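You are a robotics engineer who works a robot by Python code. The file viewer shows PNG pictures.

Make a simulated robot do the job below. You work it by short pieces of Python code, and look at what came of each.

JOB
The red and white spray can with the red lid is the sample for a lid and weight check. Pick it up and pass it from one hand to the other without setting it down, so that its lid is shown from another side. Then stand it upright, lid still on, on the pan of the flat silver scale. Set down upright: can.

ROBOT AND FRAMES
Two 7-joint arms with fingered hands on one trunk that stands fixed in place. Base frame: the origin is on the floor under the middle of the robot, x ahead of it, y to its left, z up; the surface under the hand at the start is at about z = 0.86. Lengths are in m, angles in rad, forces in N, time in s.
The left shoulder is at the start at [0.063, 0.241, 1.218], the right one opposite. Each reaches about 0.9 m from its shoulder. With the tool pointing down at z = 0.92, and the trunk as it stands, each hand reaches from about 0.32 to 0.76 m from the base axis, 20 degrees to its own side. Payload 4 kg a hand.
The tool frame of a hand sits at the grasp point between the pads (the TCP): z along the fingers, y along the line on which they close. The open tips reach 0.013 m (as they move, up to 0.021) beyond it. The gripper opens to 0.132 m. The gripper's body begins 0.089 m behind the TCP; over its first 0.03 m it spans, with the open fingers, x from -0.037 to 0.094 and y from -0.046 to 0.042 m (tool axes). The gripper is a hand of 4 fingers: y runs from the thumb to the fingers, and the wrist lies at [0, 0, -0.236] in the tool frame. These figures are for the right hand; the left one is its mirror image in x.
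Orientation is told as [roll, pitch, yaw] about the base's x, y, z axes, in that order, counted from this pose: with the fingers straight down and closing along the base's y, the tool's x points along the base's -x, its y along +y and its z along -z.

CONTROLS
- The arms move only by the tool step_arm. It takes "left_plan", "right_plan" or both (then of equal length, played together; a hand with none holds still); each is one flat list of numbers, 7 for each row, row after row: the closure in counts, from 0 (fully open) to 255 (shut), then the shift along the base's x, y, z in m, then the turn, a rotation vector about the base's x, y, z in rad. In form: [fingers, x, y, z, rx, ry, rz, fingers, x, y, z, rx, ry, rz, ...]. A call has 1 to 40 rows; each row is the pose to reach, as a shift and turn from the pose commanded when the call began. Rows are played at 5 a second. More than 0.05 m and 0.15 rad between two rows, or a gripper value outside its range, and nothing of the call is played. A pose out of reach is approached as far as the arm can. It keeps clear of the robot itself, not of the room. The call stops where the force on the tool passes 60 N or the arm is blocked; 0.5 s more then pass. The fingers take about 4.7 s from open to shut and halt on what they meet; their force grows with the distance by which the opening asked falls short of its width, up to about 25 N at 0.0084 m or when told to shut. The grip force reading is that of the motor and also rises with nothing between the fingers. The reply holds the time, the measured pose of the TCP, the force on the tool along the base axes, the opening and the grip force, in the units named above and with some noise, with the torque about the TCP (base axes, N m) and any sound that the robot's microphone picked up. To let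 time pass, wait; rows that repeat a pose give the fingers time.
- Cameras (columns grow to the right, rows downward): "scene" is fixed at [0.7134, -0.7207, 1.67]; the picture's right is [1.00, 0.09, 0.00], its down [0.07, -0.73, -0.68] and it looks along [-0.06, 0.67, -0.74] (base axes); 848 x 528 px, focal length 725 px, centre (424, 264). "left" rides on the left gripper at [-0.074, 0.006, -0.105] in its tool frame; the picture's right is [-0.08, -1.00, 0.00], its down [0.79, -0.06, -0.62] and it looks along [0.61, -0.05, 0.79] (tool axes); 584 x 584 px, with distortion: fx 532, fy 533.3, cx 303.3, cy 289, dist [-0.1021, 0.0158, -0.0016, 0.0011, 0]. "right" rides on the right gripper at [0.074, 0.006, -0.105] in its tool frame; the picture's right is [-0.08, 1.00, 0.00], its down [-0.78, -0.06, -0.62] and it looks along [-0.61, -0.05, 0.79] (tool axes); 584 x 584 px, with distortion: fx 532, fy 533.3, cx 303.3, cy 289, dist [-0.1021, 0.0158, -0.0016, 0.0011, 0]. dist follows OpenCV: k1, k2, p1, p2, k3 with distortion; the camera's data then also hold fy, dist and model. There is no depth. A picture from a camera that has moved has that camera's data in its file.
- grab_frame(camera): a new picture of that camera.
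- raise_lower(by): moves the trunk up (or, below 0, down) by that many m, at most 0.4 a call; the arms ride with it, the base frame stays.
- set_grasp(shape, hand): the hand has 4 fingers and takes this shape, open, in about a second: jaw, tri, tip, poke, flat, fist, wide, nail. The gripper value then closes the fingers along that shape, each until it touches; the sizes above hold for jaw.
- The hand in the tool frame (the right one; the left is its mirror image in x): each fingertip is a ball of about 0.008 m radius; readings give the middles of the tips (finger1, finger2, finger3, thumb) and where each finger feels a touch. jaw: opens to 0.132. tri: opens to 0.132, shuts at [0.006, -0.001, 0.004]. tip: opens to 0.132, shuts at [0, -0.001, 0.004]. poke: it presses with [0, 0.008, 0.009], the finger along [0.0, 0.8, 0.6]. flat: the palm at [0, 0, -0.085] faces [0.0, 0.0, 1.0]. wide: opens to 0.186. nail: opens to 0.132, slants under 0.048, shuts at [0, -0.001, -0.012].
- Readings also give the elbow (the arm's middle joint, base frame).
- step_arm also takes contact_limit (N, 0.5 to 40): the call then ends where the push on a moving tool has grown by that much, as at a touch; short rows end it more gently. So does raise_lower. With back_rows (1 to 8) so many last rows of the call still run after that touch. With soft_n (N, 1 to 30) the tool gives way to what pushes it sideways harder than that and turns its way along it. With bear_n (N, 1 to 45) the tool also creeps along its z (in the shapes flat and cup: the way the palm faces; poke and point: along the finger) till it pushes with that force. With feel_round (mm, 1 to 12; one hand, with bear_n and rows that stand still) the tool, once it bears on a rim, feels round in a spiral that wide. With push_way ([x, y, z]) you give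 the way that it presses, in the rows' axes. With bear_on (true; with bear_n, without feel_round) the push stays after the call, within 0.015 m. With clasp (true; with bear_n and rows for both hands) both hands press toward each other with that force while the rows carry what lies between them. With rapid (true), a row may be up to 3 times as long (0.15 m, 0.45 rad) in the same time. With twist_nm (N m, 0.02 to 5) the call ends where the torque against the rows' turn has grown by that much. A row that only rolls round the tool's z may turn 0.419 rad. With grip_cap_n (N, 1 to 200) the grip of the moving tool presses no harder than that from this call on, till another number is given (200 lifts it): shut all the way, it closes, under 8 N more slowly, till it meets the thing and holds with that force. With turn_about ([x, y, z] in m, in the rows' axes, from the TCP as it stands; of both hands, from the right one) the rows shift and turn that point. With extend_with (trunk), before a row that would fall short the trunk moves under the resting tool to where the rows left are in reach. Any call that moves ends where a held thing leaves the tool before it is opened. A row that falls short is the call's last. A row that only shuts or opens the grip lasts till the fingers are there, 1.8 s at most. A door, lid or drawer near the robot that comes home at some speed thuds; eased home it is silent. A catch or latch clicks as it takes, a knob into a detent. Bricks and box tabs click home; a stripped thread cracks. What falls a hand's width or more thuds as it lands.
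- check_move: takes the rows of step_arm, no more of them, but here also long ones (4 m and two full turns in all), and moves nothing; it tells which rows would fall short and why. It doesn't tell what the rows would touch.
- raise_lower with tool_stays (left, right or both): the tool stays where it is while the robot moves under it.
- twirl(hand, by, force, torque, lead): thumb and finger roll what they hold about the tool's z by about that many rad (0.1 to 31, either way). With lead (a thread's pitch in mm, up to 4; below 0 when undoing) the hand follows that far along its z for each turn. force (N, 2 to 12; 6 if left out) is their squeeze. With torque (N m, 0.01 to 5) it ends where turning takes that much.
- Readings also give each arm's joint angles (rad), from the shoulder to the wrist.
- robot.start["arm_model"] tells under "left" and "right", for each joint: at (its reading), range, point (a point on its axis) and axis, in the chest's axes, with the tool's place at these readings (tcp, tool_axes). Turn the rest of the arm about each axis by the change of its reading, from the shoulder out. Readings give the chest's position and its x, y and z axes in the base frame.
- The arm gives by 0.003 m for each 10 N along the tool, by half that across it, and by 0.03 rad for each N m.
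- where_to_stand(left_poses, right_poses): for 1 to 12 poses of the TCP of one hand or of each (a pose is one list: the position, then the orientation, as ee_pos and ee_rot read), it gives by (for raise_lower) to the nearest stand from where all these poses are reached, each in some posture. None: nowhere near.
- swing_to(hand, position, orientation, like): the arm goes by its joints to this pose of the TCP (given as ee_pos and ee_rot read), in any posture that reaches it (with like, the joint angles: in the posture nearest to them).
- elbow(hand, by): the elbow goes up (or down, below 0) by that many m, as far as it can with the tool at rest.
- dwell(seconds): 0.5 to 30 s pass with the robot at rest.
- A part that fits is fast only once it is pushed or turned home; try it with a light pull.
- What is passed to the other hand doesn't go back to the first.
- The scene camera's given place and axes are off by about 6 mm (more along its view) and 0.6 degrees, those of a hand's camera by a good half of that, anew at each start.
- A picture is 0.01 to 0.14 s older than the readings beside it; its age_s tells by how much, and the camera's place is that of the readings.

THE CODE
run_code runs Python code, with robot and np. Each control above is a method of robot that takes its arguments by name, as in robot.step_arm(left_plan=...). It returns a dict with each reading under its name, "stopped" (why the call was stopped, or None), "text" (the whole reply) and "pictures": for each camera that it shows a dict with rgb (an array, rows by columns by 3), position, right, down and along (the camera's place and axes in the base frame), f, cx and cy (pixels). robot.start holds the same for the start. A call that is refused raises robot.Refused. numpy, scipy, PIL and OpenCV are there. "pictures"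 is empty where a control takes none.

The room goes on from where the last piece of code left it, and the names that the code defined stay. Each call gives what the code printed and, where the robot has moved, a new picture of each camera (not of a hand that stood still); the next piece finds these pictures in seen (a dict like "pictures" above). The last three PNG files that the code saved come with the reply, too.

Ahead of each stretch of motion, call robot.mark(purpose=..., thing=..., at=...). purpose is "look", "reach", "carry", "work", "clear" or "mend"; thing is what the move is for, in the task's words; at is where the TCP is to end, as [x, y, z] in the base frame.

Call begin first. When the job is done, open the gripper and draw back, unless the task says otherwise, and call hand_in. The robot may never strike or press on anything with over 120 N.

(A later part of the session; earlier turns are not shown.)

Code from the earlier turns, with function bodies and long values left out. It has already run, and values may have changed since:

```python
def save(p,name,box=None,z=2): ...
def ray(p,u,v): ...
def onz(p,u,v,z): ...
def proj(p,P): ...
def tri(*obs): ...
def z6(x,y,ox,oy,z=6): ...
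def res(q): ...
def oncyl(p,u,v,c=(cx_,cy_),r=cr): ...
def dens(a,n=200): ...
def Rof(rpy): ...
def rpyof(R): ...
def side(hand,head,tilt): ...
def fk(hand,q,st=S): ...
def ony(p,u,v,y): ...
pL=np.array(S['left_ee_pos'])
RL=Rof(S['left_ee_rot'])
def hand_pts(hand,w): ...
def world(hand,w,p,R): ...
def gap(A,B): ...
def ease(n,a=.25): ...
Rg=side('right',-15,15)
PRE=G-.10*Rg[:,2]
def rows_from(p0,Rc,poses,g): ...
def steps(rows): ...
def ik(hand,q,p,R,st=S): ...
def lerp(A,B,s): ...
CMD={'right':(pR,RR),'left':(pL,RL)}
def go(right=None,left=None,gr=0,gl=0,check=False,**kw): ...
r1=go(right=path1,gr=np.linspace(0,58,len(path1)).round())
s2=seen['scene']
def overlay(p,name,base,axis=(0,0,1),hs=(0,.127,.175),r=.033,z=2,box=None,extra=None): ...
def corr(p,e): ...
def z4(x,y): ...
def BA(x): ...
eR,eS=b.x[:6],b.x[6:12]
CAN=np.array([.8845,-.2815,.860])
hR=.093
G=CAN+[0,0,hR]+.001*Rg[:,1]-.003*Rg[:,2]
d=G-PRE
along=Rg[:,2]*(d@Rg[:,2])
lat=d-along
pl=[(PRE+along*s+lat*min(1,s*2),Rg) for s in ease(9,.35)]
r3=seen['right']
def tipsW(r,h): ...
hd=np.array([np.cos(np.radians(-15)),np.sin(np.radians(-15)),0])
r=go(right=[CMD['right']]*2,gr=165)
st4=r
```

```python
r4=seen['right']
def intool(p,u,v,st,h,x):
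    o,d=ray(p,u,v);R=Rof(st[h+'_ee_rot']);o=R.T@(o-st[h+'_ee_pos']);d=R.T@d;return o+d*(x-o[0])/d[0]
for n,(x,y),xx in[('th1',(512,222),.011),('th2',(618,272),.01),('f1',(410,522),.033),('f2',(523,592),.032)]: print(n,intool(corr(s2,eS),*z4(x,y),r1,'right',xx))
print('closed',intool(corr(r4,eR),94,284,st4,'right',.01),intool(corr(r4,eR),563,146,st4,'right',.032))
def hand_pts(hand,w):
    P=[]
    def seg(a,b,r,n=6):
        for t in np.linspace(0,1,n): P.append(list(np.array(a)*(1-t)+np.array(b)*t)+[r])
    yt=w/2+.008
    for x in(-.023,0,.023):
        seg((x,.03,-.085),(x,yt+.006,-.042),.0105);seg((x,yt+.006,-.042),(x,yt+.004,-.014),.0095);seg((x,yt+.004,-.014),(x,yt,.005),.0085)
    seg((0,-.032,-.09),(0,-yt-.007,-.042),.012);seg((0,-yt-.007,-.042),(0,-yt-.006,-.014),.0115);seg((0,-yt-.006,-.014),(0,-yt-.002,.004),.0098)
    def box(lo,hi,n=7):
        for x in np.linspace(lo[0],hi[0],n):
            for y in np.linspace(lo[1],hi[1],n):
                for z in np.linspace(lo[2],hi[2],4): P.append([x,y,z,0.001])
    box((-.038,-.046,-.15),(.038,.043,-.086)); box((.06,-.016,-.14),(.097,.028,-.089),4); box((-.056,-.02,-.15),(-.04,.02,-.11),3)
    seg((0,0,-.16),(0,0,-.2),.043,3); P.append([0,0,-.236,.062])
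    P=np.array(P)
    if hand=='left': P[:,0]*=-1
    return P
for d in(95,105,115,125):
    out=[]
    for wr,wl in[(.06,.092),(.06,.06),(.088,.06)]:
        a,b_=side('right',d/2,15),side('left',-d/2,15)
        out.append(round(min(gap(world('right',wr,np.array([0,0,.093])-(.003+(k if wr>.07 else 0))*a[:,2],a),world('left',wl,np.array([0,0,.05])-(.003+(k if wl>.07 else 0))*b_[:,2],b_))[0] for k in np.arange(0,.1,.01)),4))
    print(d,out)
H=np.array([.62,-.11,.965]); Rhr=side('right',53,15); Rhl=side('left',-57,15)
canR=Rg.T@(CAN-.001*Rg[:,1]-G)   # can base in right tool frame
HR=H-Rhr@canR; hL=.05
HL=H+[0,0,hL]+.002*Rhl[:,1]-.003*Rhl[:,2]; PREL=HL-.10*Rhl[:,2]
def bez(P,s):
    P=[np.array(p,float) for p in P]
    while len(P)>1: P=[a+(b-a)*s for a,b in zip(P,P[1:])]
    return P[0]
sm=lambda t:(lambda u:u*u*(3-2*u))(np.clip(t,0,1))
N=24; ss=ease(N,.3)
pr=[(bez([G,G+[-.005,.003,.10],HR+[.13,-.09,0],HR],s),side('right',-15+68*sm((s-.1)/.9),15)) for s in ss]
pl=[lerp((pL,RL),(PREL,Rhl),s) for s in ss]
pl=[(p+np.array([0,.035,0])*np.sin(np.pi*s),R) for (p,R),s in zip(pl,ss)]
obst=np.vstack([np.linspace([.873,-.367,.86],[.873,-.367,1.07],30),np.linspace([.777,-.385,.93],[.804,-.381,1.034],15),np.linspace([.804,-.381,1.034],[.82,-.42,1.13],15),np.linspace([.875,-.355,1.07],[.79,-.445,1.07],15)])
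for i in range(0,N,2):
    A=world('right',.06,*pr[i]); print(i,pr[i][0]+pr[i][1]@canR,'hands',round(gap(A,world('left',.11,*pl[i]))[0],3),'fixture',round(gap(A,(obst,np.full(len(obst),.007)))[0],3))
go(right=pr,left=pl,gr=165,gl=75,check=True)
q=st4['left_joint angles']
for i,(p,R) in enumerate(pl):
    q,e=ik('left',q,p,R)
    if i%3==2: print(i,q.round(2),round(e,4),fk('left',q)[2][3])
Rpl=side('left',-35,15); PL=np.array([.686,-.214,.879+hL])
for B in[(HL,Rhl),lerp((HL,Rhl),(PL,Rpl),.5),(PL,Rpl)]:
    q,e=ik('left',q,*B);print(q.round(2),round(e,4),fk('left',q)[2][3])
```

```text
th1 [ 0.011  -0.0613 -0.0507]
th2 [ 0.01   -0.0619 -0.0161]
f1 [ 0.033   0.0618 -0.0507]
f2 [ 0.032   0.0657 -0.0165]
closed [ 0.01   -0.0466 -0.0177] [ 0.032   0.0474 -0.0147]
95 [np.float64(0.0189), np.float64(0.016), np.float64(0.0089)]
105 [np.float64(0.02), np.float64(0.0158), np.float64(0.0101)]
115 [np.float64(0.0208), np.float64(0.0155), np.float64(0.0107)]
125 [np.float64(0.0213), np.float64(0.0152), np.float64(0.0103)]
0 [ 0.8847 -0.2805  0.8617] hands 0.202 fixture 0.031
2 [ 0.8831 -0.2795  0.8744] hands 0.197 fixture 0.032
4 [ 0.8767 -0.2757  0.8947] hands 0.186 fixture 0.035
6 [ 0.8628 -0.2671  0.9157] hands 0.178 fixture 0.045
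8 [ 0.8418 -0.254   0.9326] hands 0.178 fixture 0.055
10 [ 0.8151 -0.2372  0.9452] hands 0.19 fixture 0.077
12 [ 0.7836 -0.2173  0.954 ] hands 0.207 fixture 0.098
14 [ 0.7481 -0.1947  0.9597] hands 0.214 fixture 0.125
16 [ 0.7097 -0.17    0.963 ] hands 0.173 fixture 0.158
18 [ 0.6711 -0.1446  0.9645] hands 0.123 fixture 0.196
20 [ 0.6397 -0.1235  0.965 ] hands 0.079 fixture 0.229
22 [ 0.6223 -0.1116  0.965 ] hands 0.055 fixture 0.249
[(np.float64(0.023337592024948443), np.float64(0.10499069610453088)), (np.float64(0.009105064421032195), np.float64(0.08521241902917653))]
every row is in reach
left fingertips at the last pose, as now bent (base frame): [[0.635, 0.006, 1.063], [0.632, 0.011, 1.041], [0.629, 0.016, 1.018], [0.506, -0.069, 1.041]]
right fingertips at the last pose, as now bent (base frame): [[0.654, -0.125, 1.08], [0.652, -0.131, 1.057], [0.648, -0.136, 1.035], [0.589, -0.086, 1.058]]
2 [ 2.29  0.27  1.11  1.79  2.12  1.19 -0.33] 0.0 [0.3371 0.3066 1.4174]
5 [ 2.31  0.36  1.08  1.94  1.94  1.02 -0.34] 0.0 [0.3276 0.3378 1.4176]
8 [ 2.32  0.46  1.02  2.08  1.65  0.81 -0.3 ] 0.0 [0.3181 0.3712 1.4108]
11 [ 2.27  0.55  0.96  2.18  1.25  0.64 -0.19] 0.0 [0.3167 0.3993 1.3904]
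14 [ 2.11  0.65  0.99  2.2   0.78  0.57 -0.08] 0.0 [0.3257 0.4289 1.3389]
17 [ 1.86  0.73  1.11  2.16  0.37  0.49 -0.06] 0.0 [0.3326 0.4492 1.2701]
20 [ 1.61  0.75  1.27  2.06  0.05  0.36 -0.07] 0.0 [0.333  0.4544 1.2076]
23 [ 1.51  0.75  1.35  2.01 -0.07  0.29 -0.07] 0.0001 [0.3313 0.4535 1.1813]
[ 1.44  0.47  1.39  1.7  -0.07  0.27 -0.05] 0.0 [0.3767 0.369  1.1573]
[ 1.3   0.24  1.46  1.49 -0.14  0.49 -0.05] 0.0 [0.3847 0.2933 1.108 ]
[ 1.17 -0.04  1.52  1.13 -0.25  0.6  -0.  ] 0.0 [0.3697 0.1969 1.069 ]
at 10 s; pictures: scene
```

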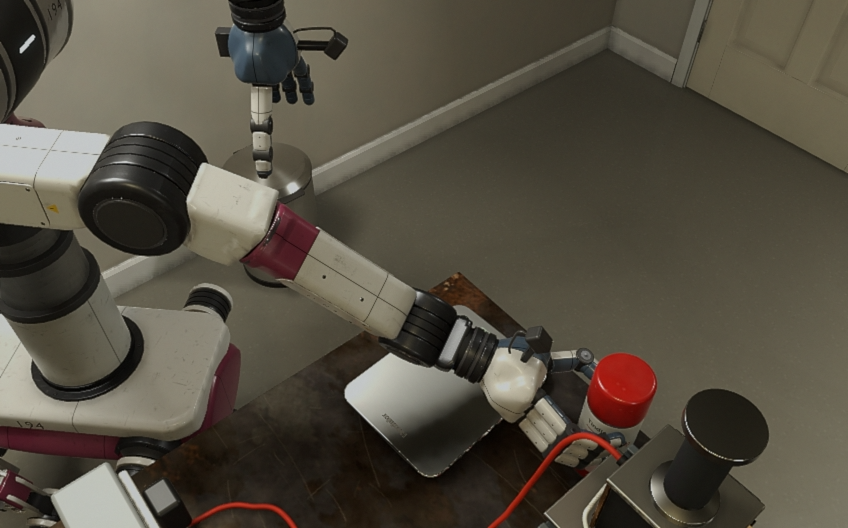

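```python
robot.mark(purpose='carry',thing='red and white spray can',at=[float(v) for v in HR])
r=go(right=pr,left=pl,gr=165,gl=np.linspace(0,76,N).round()); st5=r
```

```text
t: 15.0
left_ee_pos: [0.5669, -0.0247, 1.0406]
left_ee_rot: [0.004, -1.305, -1.001]
left_force: [-0.3, -0.5, 0.2]
left_ft_torque: [0.0, -0.03, 0.01]
left_grip_width: 0.0928
left_grip_force: 0.1
left_shape: jaw
left_fingertips: [[-0.0232, 0.0546, 0.0047], [0.0003, 0.0541, 0.0048], [0.0224, 0.0535, 0.0047], [0.0001, -0.056, 0.0043]]
left_joint angles: [1.51, 0.754, 1.354, 2.019, -0.044, 0.297, -0.091]
left_elbow: [0.3316, 0.4538, 1.1809]
right_ee_pos: [0.6212, -0.1118, 1.0585]
right_ee_rot: [-0.007, 1.311, -2.225]
right_force: [0.2, 0.3, -2.6]
right_ft_torque: [0.01, -0.04, -0.04]
right_grip_width: 0.0586
right_grip_force: 25.3
right_shape: jaw
right_fingertips: [[0.0242, 0.0339, 0.0058], [0.0003, 0.0349, 0.0044], [-0.0228, 0.0349, 0.0052], [0.0002, -0.0412, 0.0031]]
right_touch: [[0.023, 0.0287, 0.0033], [0.0003, 0.0301, 0.0039], [-0.0228, 0.03, 0.0064], [0.0, -0.0352, 0.0032]]
right_joint angles: [2.269, 0.487, 0.244, 1.901, -1.34, 0.757, 1.738]
right_elbow: [0.3295, -0.3941, 1.3788]
left joints allow a turn about the tool's z of: [4.712, -4.712]
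right joints allow a turn about the tool's z of: [1.222, -5.061]
trunk travel left (down, up): [-0.231, 0.12]
chest position: [0.0436, 0.0002, 1.2178]
chest axes: [[0.9986, 0.0, -0.0527], [0.0, 1.0, 0.0001], [0.0527, -0.0001, 0.9986]]
at 15 s; pictures: scene, right, left
```

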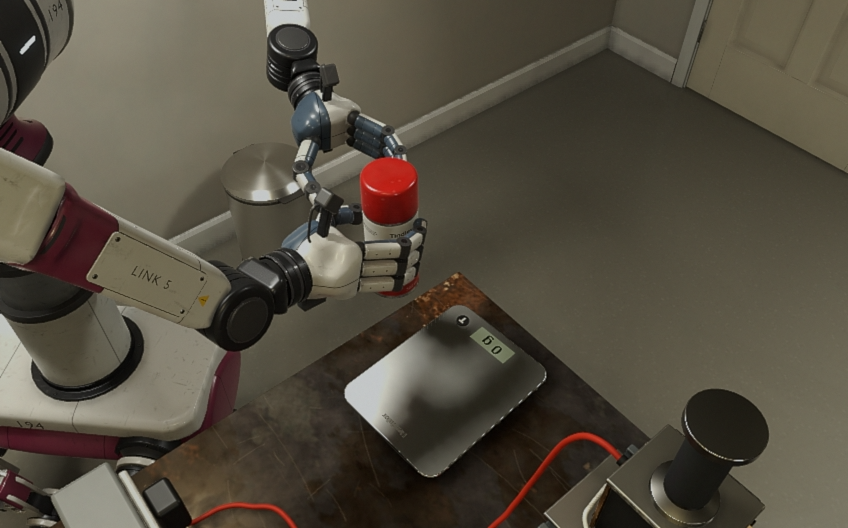

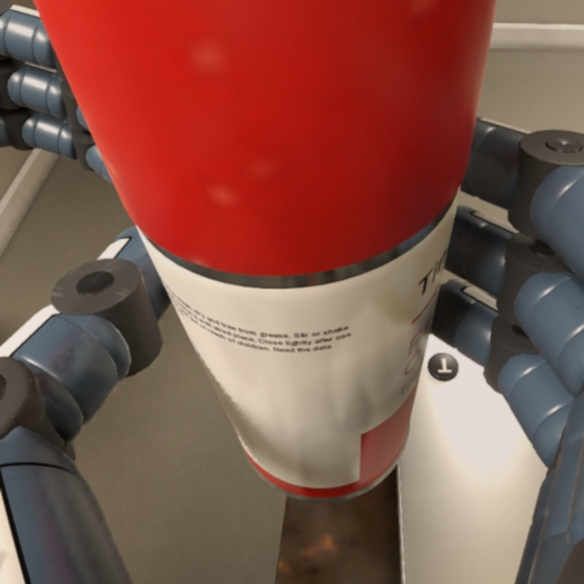

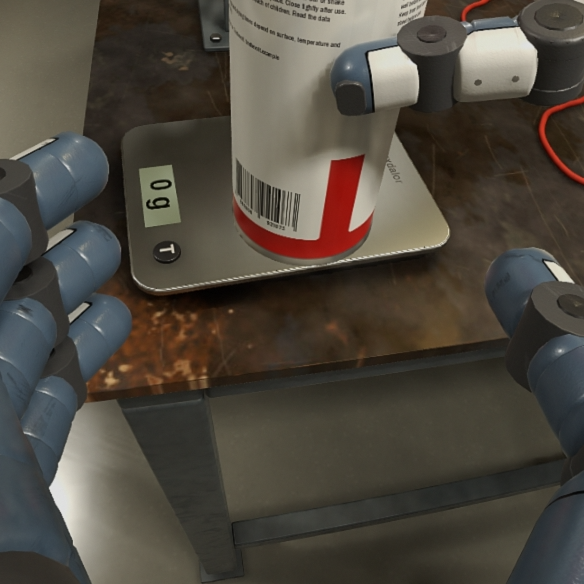

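```python
r5,l5,s5=seen['right'],seen['left'],seen['scene']
Rr=Rof(st5['right_ee_rot']); R4=Rof(st4['right_ee_rot'])
canR=R4.T@(CAN-.0015*Rg[:,1]-st4['right_ee_pos']); axR=R4.T@[0,0,1]
B=np.array(st5['right_ee_pos'])+Rr@canR; AX=Rr@axR; print(B,AX)
T=np.vstack([tipsW(st5,'left'),tipsW(st5,'right')])
overlay(l5,'a.png',B,AX,hs=(0,.05),extra=T); overlay(corr(s5,eS),'b.png',B,AX,hs=(0,.1295,.175),z=4,box=(250,60,500,330),extra=T); overlay(corr(r5,eR),'c.png',B,AX,hs=(0,.1295),extra=T)
print('T button',tri((corr(s5,eS),462.5,320.5),(l5,167,251),(corr(r5,eR),443,366)))
```

```text
[ 0.6207 -0.109   0.9645] [ 0.001  -0.0008  1.    ]
T button (array([ 0.7108, -0.0999,  0.8766]), [0.0009, 0.0016, 0.0017])
at 15 s; pictures: a.png, b.png, c.png
```

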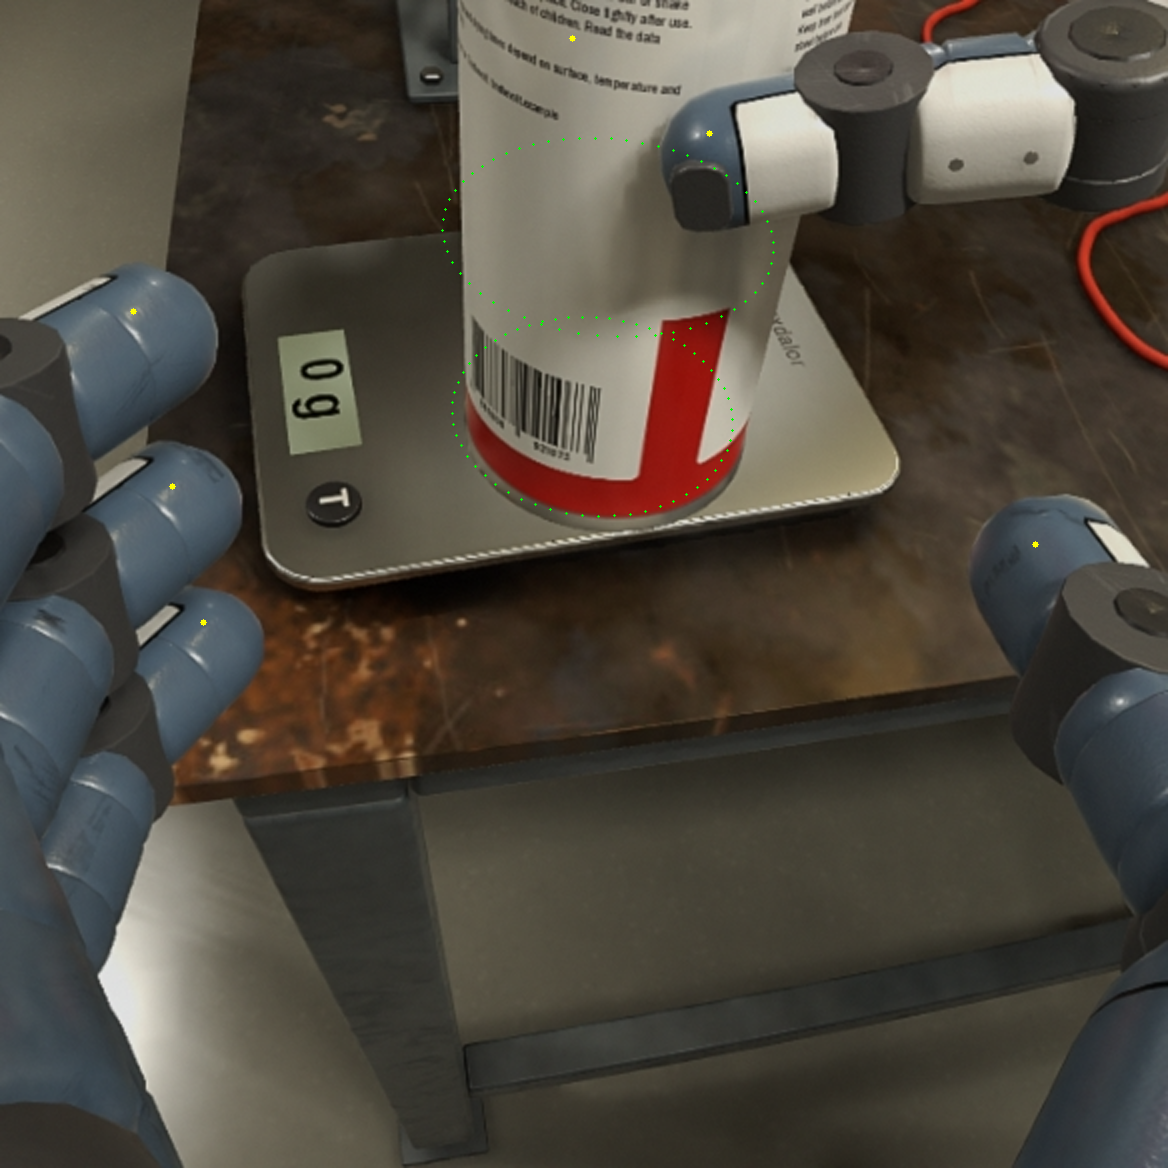

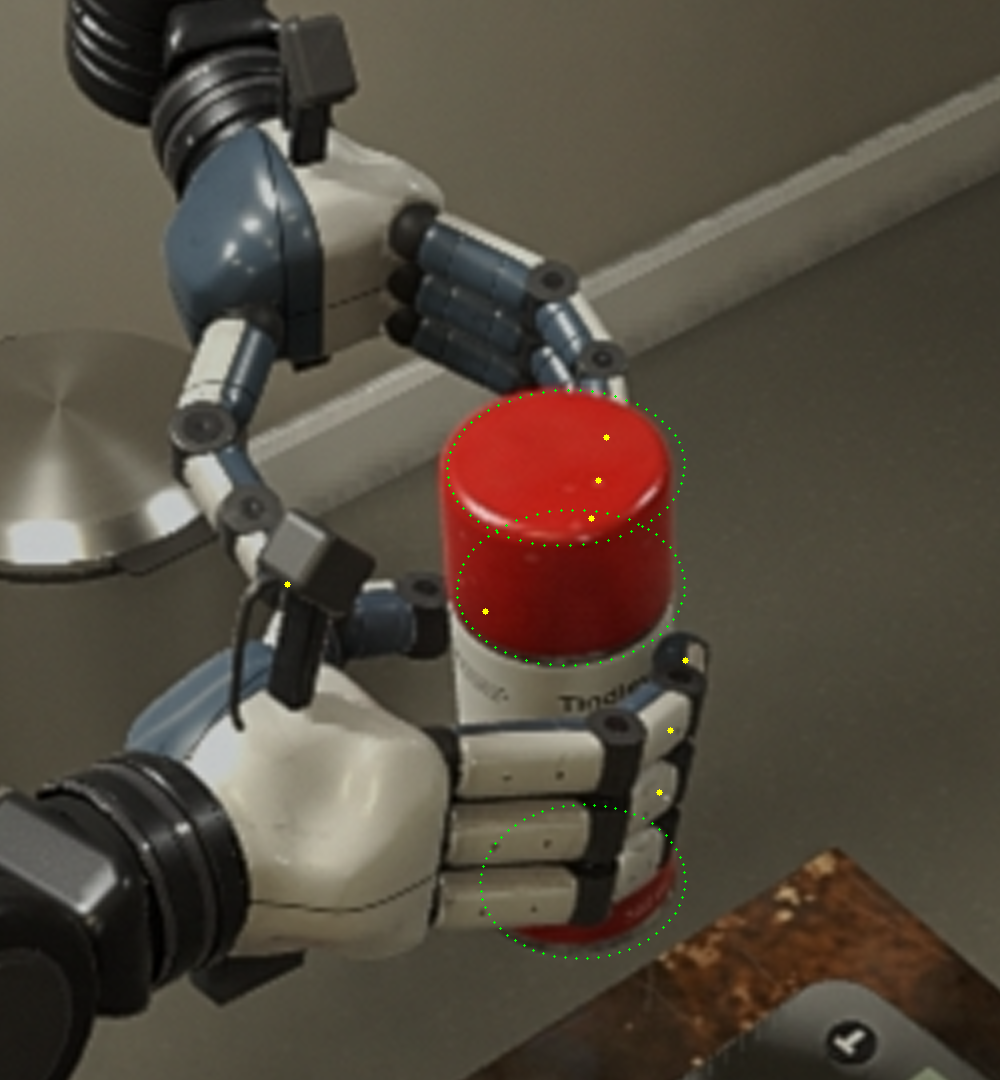

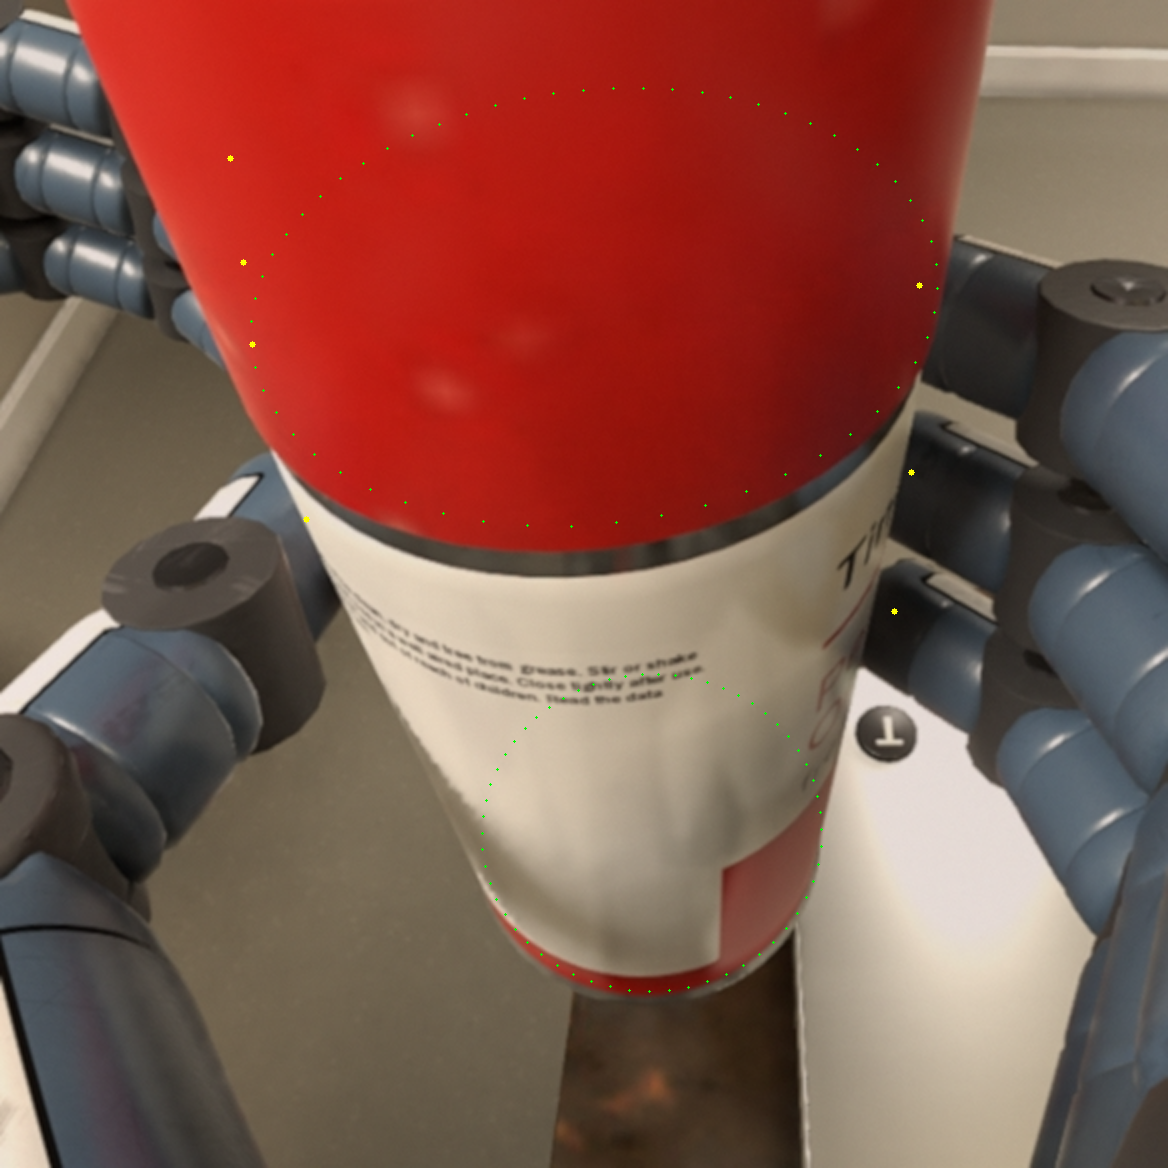

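```python
B=np.array([.619,-.110,.964])
HL=B+[0,0,hL]+.0015*Rhl[:,1]-.002*Rhl[:,2]
robot.mark(purpose='reach',thing='red and white spray can',at=[float(v) for v in HL])
pl=[lerp(CMD['left'],(HL,Rhl),s) for s in ease(9,.35)]
r=go(left=pl,gl=76); st6=r
```

```text
t: 17.1
left_ee_pos: [0.6199, -0.1074, 1.0142]
left_ee_rot: [0.003, -1.306, -0.995]
left_force: [0.5, -0.3, -0.5]
left_ft_torque: [0.03, -0.03, -0.03]
left_grip_width: 0.0927
left_grip_force: 0.1
left_shape: jaw
left_fingertips: [[-0.0232, 0.0546, 0.0047], [0.0003, 0.0541, 0.0048], [0.0224, 0.0535, 0.0047], [0.0001, -0.056, 0.0043]]
left_joint angles: [1.449, 0.464, 1.386, 1.705, -0.059, 0.274, -0.065]
left_elbow: [0.3796, 0.3687, 1.155]
right_ee_pos: [0.6215, -0.112, 1.0583]
right_ee_rot: [-0.007, 1.311, -2.223]
right_force: [0.0, -0.1, -2.6]
right_ft_torque: [-0.05, -0.01, 0.04]
right_grip_width: 0.0586
right_grip_force: 24.8
right_shape: jaw
right_fingertips: [[0.0242, 0.0339, 0.0058], [0.0003, 0.0349, 0.0044], [-0.0228, 0.0349, 0.0052], [0.0002, -0.0412, 0.0031]]
right_touch: [[0.0226, 0.0294, 0.0038], [0.0, 0.03, 0.0033], [-0.023, 0.0303, 0.006], [-0.0003, -0.0347, 0.0027]]
right_joint angles: [2.269, 0.487, 0.244, 1.899, -1.344, 0.757, 1.74]
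right_elbow: [0.3295, -0.3941, 1.3788]
left joints allow a turn about the tool's z of: [4.363, -4.887]
trunk travel left (down, up): [-0.231, 0.12]
chest position: [0.0436, 0.0002, 1.2178]
chest axes: [[0.9986, 0.0, -0.0528], [0.0, 1.0, 0.0001], [0.0528, -0.0001, 0.9986]]
at 17 s; pictures: scene, left
```

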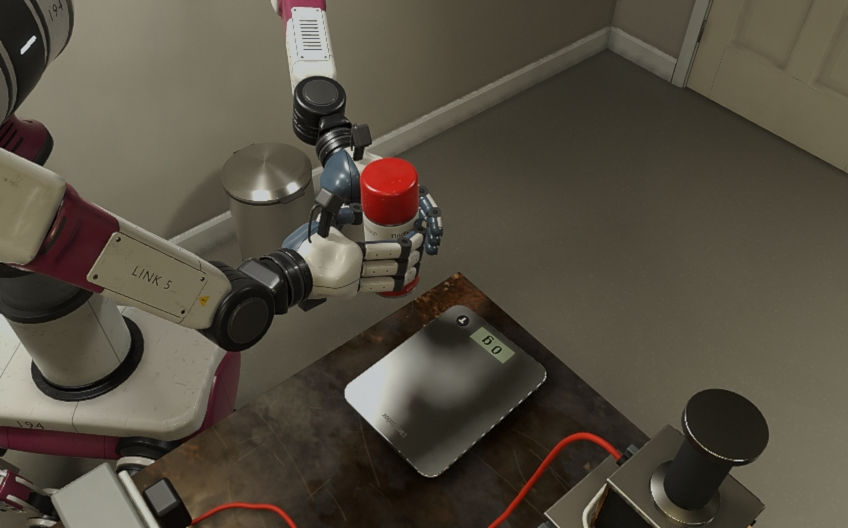

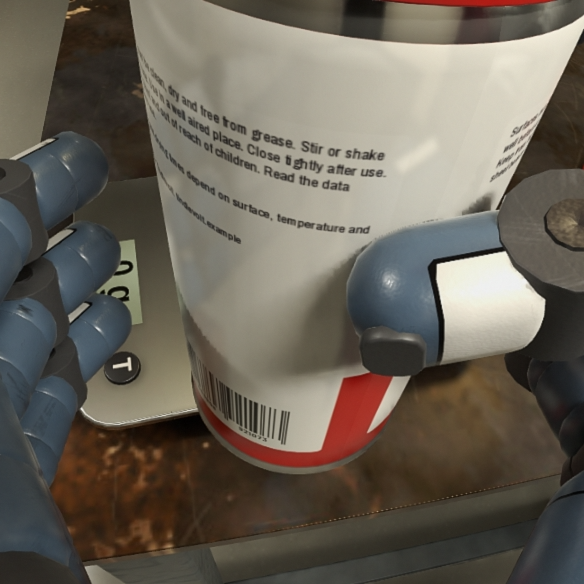

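```python
l6=seen['left']
overlay(l6,'a.png',B,hs=(0,.1295),extra=tipsW(st6,'left'))
r=go(left=[CMD['left']]*2,gl=165); st7=r
```

```text
t: 18.7
left_ee_pos: [0.6203, -0.107, 1.0142]
left_ee_rot: [0.0, -1.306, -0.996]
left_force: [2.7, 1.1, 0.0]
left_mean force: [0.72, 0.28, -0.06]
left_ft_torque: [0.02, 0.03, -0.01]
left_grip_width: 0.0588
left_grip_force: 25.2
left_shape: jaw
left_fingertips: [[-0.0234, 0.0348, 0.0054], [-0.0006, 0.0353, 0.0047], [0.0231, 0.0348, 0.005], [0.0003, -0.0421, 0.0039]]
left_touch: [[-0.0233, 0.0291, 0.0037], [0.0001, 0.0294, 0.0056], [0.0223, 0.029, 0.0048], [0.0001, -0.0358, 0.0045]]
left_joint angles: [1.45, 0.466, 1.384, 1.703, -0.059, 0.272, -0.065]
left_elbow: [0.3778, 0.3669, 1.1573]
right_ee_pos: [0.621, -0.1121, 1.0583]
right_ee_rot: [-0.01, 1.308, -2.225]
right_force: [-2.3, 0.3, -1.6]
right_mean force: [-0.83, 0.02, -2.96]
right_ft_torque: [-0.04, 0.08, 0.03]
right_grip_width: 0.0586
right_grip_force: 25.3
right_shape: jaw
right_fingertips: [[0.0242, 0.0339, 0.0058], [0.0003, 0.0349, 0.0044], [-0.0228, 0.0349, 0.0052], [0.0002, -0.0412, 0.0031]]
right_touch: [[0.0224, 0.0288, 0.0042], [0.0002, 0.0305, 0.0039], [-0.0234, 0.0303, 0.0059], [-0.0003, -0.035, 0.0024]]
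right_joint angles: [2.269, 0.489, 0.243, 1.901, -1.347, 0.756, 1.745]
right_elbow: [0.3295, -0.3941, 1.3788]
left joints allow a turn about the tool's z of: [4.363, -4.887]
trunk travel left (down, up): [-0.231, 0.12]
chest position: [0.0436, 0.0003, 1.2178]
chest axes: [[0.9986, 0.0, -0.0528], [0.0, 1.0, 0.0], [0.0528, 0.0, 0.9986]]
at 19 s; pictures: scene, left, a.png
```

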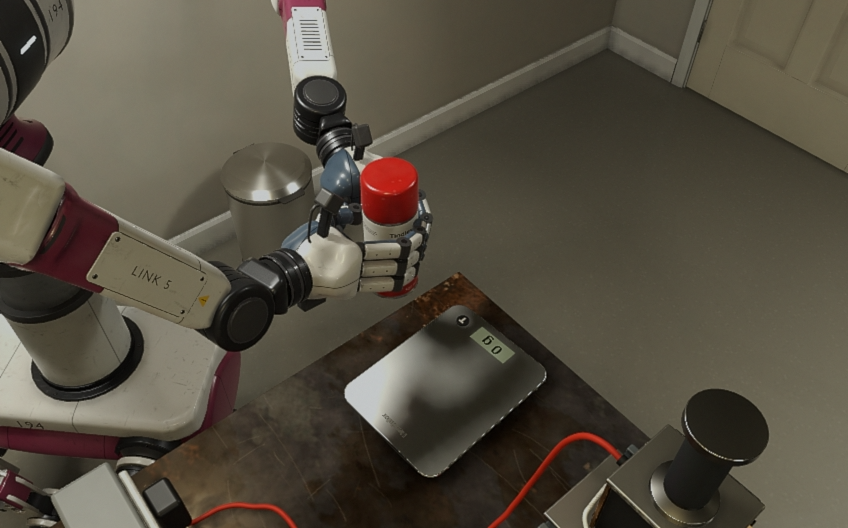

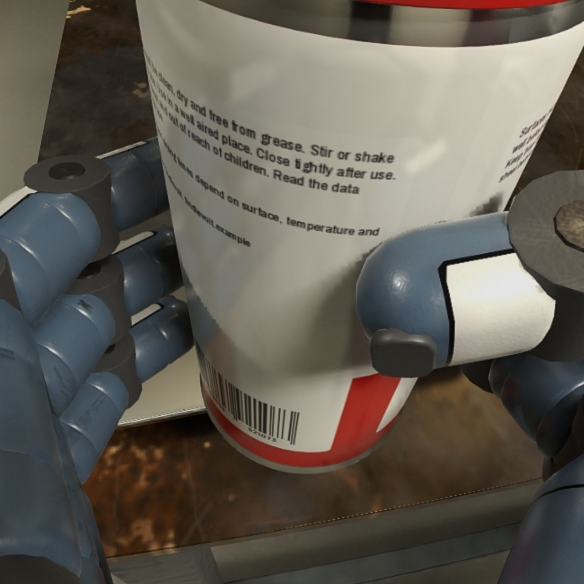

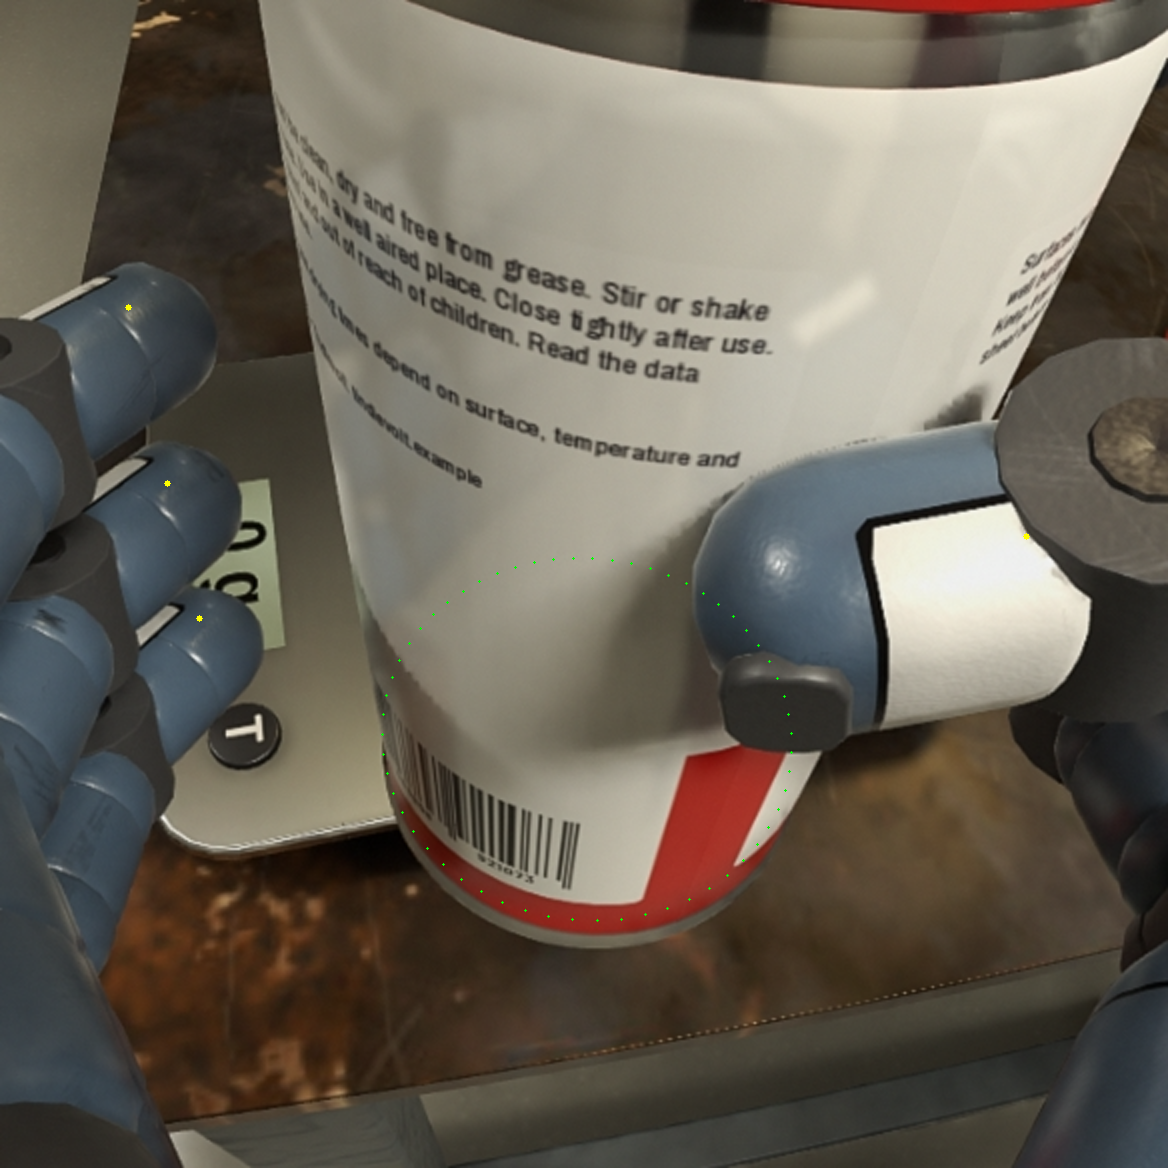

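```python
l7=seen['left']; c5=corr(s5,eS)
ZS=.878
def inter(a,b,c,d):
    a,b,c,d=[onz(c5,*p,ZS)[:2] for p in(a,b,c,d)]; t=np.linalg.solve(np.c_[b-a,c-d],c-a)[0]; return a+(b-a)*t
z3=lambda x,y:z6(x,y,320,250,3)
E=[(z3(90,397),z3(385,175)),(z3(445,175),z3(668,347)),(z3(670,395),z3(362,668)),(z3(298,668),z3(82,452))]
C=[inter(*E[i],*E[(i+1)%4]) for i in range(4)]; print(C,[np.linalg.norm(C[i]-C[i-1]) for i in range(4)])
mid=np.mean(C,0); u=(C[0]+C[1]-C[2]-C[3]);u/=np.linalg.norm(u); print('mid',mid,u,'display inner edge',(onz(c5,*z3(500,300),ZS)[:2]-mid)@u)
PAN=np.r_[mid-.017*u,ZS]; print(PAN)
Rl=Rof(st7['left_ee_rot']); canL=Rl.T@(B+[-.0007,-.0005,0]-st7['left_ee_pos']); print(canL)
Rpl=side('left',-37,15); PL=PAN-Rpl@canL
REST=np.array([.51,-.30,1.105]); Rrest=side('right',45,15)
ss=ease(13,.3)
pr=[(bez([HR,HR-.11*Rhr[:,2],HR-.16*Rhr[:,2],REST],s),side('right',53-8*sm((s-.3)/.7),15)) for s in ss]
print([round(gap(world('right',.088,*x),world('left',.06,HL,Rhl))[0],3) for x in pr])
print([round(gap(world('right',.088,REST,Rrest),world('left',.10,*lerp((HL,Rhl),(PL,Rpl),s)))[0],3) for s in np.linspace(0,1,5)], gap(world('right',.088,REST,Rrest),world('left',.13,PL-.14*Rpl[:,2]+[0,0,.03],Rpl))[0])
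go(right=[CMD['right']]+pr,gr=85,check=True)
```

```text
[array([ 0.7025, -0.0645]), array([ 0.832 , -0.1753]), array([ 0.6855, -0.3409]), array([ 0.5587, -0.2285])] [np.float64(0.21808897019208076), np.float64(0.17048877097058474), np.float64(0.22102558221304985), np.float64(0.16945307323300265)]
mid [ 0.6947 -0.2023] [0.6609 0.7505] display inner edge 0.07552315969720501
[ 0.6834 -0.215   0.878 ]
[ 0.048  -0.0036  0.0149]
[np.float64(0.013), np.float64(0.016), np.float64(0.027), np.float64(0.045), np.float64(0.065), np.float64(0.084), np.float64(0.101), np.float64(0.116), np.float64(0.131), np.float64(0.145), np.float64(0.158), np.float64(0.167), np.float64(0.17)]
[np.float64(0.154), np.float64(0.154), np.float64(0.158), np.float64(0.152), np.float64(0.144)] 0.11337861383726534
[(np.float64(0.025551767292778672), np.float64(0.02871356386901519))]
every row is in reach
right fingertips at the last pose, as now bent (base frame): [[0.542, -0.316, 1.126], [0.539, -0.321, 1.104], [0.534, -0.325, 1.081], [0.483, -0.269, 1.104]]
at 19 s; pictures: scene
```

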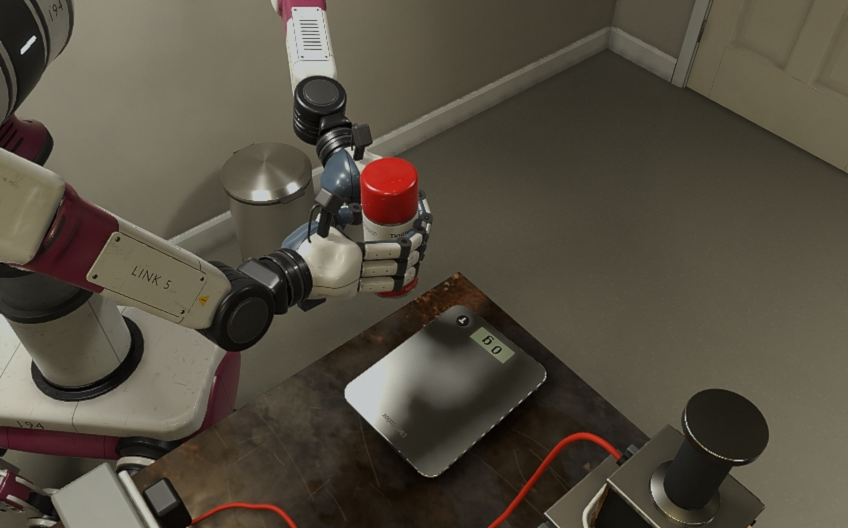

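```python
REST=np.array([.52,-.28,1.10])
pr=[(bez([HR,HR-.10*Rhr[:,2],HR-.15*Rhr[:,2],REST],s),side('right',53-12*sm((s-.3)/.7),15)) for s in ease(12,.3)]
robot.mark(purpose='clear',thing='red and white spray can',at=[float(v) for v in REST])
r=go(right=[CMD['right']]+pr,gr=85); st8=r
```

```text
t: 22.7
left_ee_pos: [0.6198, -0.1072, 1.0137]
left_ee_rot: [0.004, -1.307, -0.998]
left_force: [-0.2, 0.6, -1.2]
left_ft_torque: [-0.01, -0.01, -0.01]
left_grip_width: 0.0586
left_grip_force: 24.7
left_shape: jaw
left_fingertips: [[-0.0237, 0.0325, 0.0053], [-0.0002, 0.0341, 0.005], [0.0233, 0.0348, 0.0051], [0.0004, -0.0431, 0.0043]]
left_touch: [[-0.0229, 0.0277, 0.0029], [-0.0002, 0.028, 0.0054], [0.0228, 0.0297, 0.0051], [0.0001, -0.0372, 0.0043]]
left_joint angles: [1.445, 0.466, 1.388, 1.703, -0.063, 0.274, -0.065]
left_elbow: [0.3819, 0.367, 1.1557]
right_ee_pos: [0.5209, -0.2796, 1.1003]
right_ee_rot: [-0.001, 1.313, -2.425]
right_force: [-0.1, -0.4, -0.1]
right_ft_torque: [-0.01, -0.02, 0.03]
right_grip_width: 0.0873
right_grip_force: 0.0
right_shape: jaw
right_fingertips: [[0.0224, 0.0517, 0.0047], [-0.0001, 0.0528, 0.005], [-0.0229, 0.0511, 0.0041], [0.0002, -0.0551, 0.0031]]
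right_joint angles: [2.794, 0.778, -0.318, 2.227, -1.536, 0.782, 1.731]
right_elbow: [0.1815, -0.4904, 1.4255]
right joints allow a turn about the tool's z of: [1.222, -4.712]
trunk travel left (down, up): [-0.231, 0.12]
chest position: [0.0434, 0.0003, 1.2183]
chest axes: [[0.9986, 0.0, -0.0522], [0.0, 1.0, 0.0], [0.0522, 0.0, 0.9986]]
at 23 s; pictures: scene, right
```

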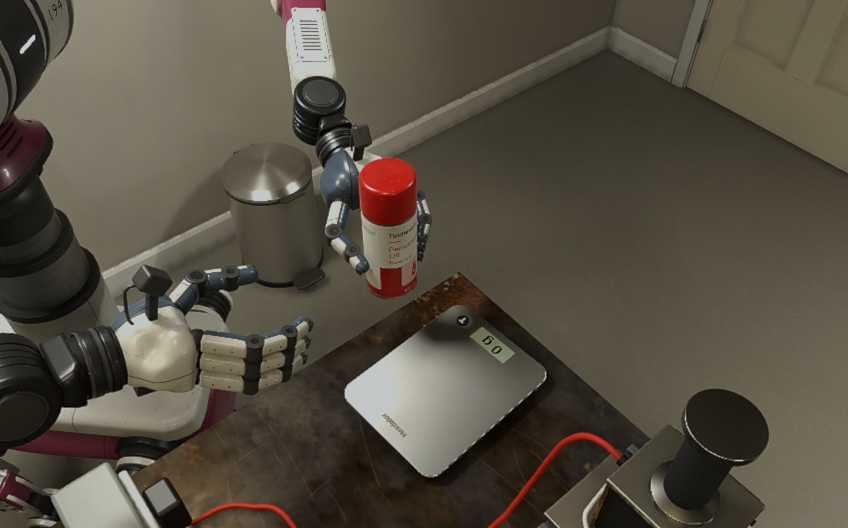

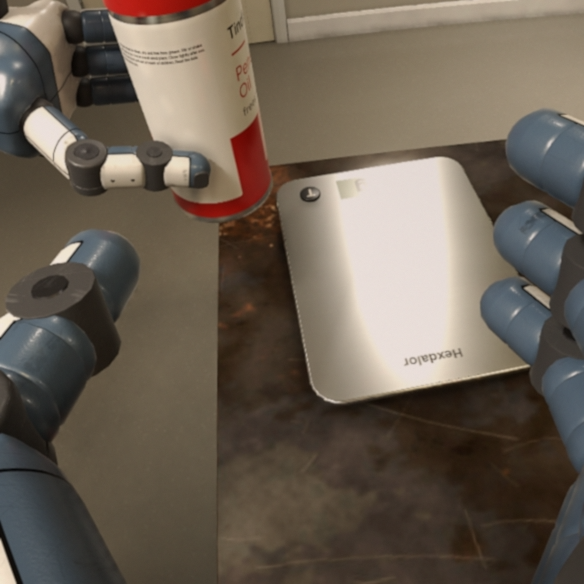

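```python
r8,s8=seen['right'],seen['scene']; l8=robot.grab_frame(camera='left')['pictures']['left']
B8=B+[-.001,-.0007,0]
overlay(corr(r8,eR),'a.png',B8,hs=(0,.1295),z=4,box=(60,0,320,250)); overlay(corr(s8,eS),'b.png',B8,hs=(0,.1295,.175),z=6,box=(320,140,460,310)); overlay(l8,'c.png',B8,hs=(0,.1295))
```

```text
at 23 s; pictures: a.png, b.png, c.png
```

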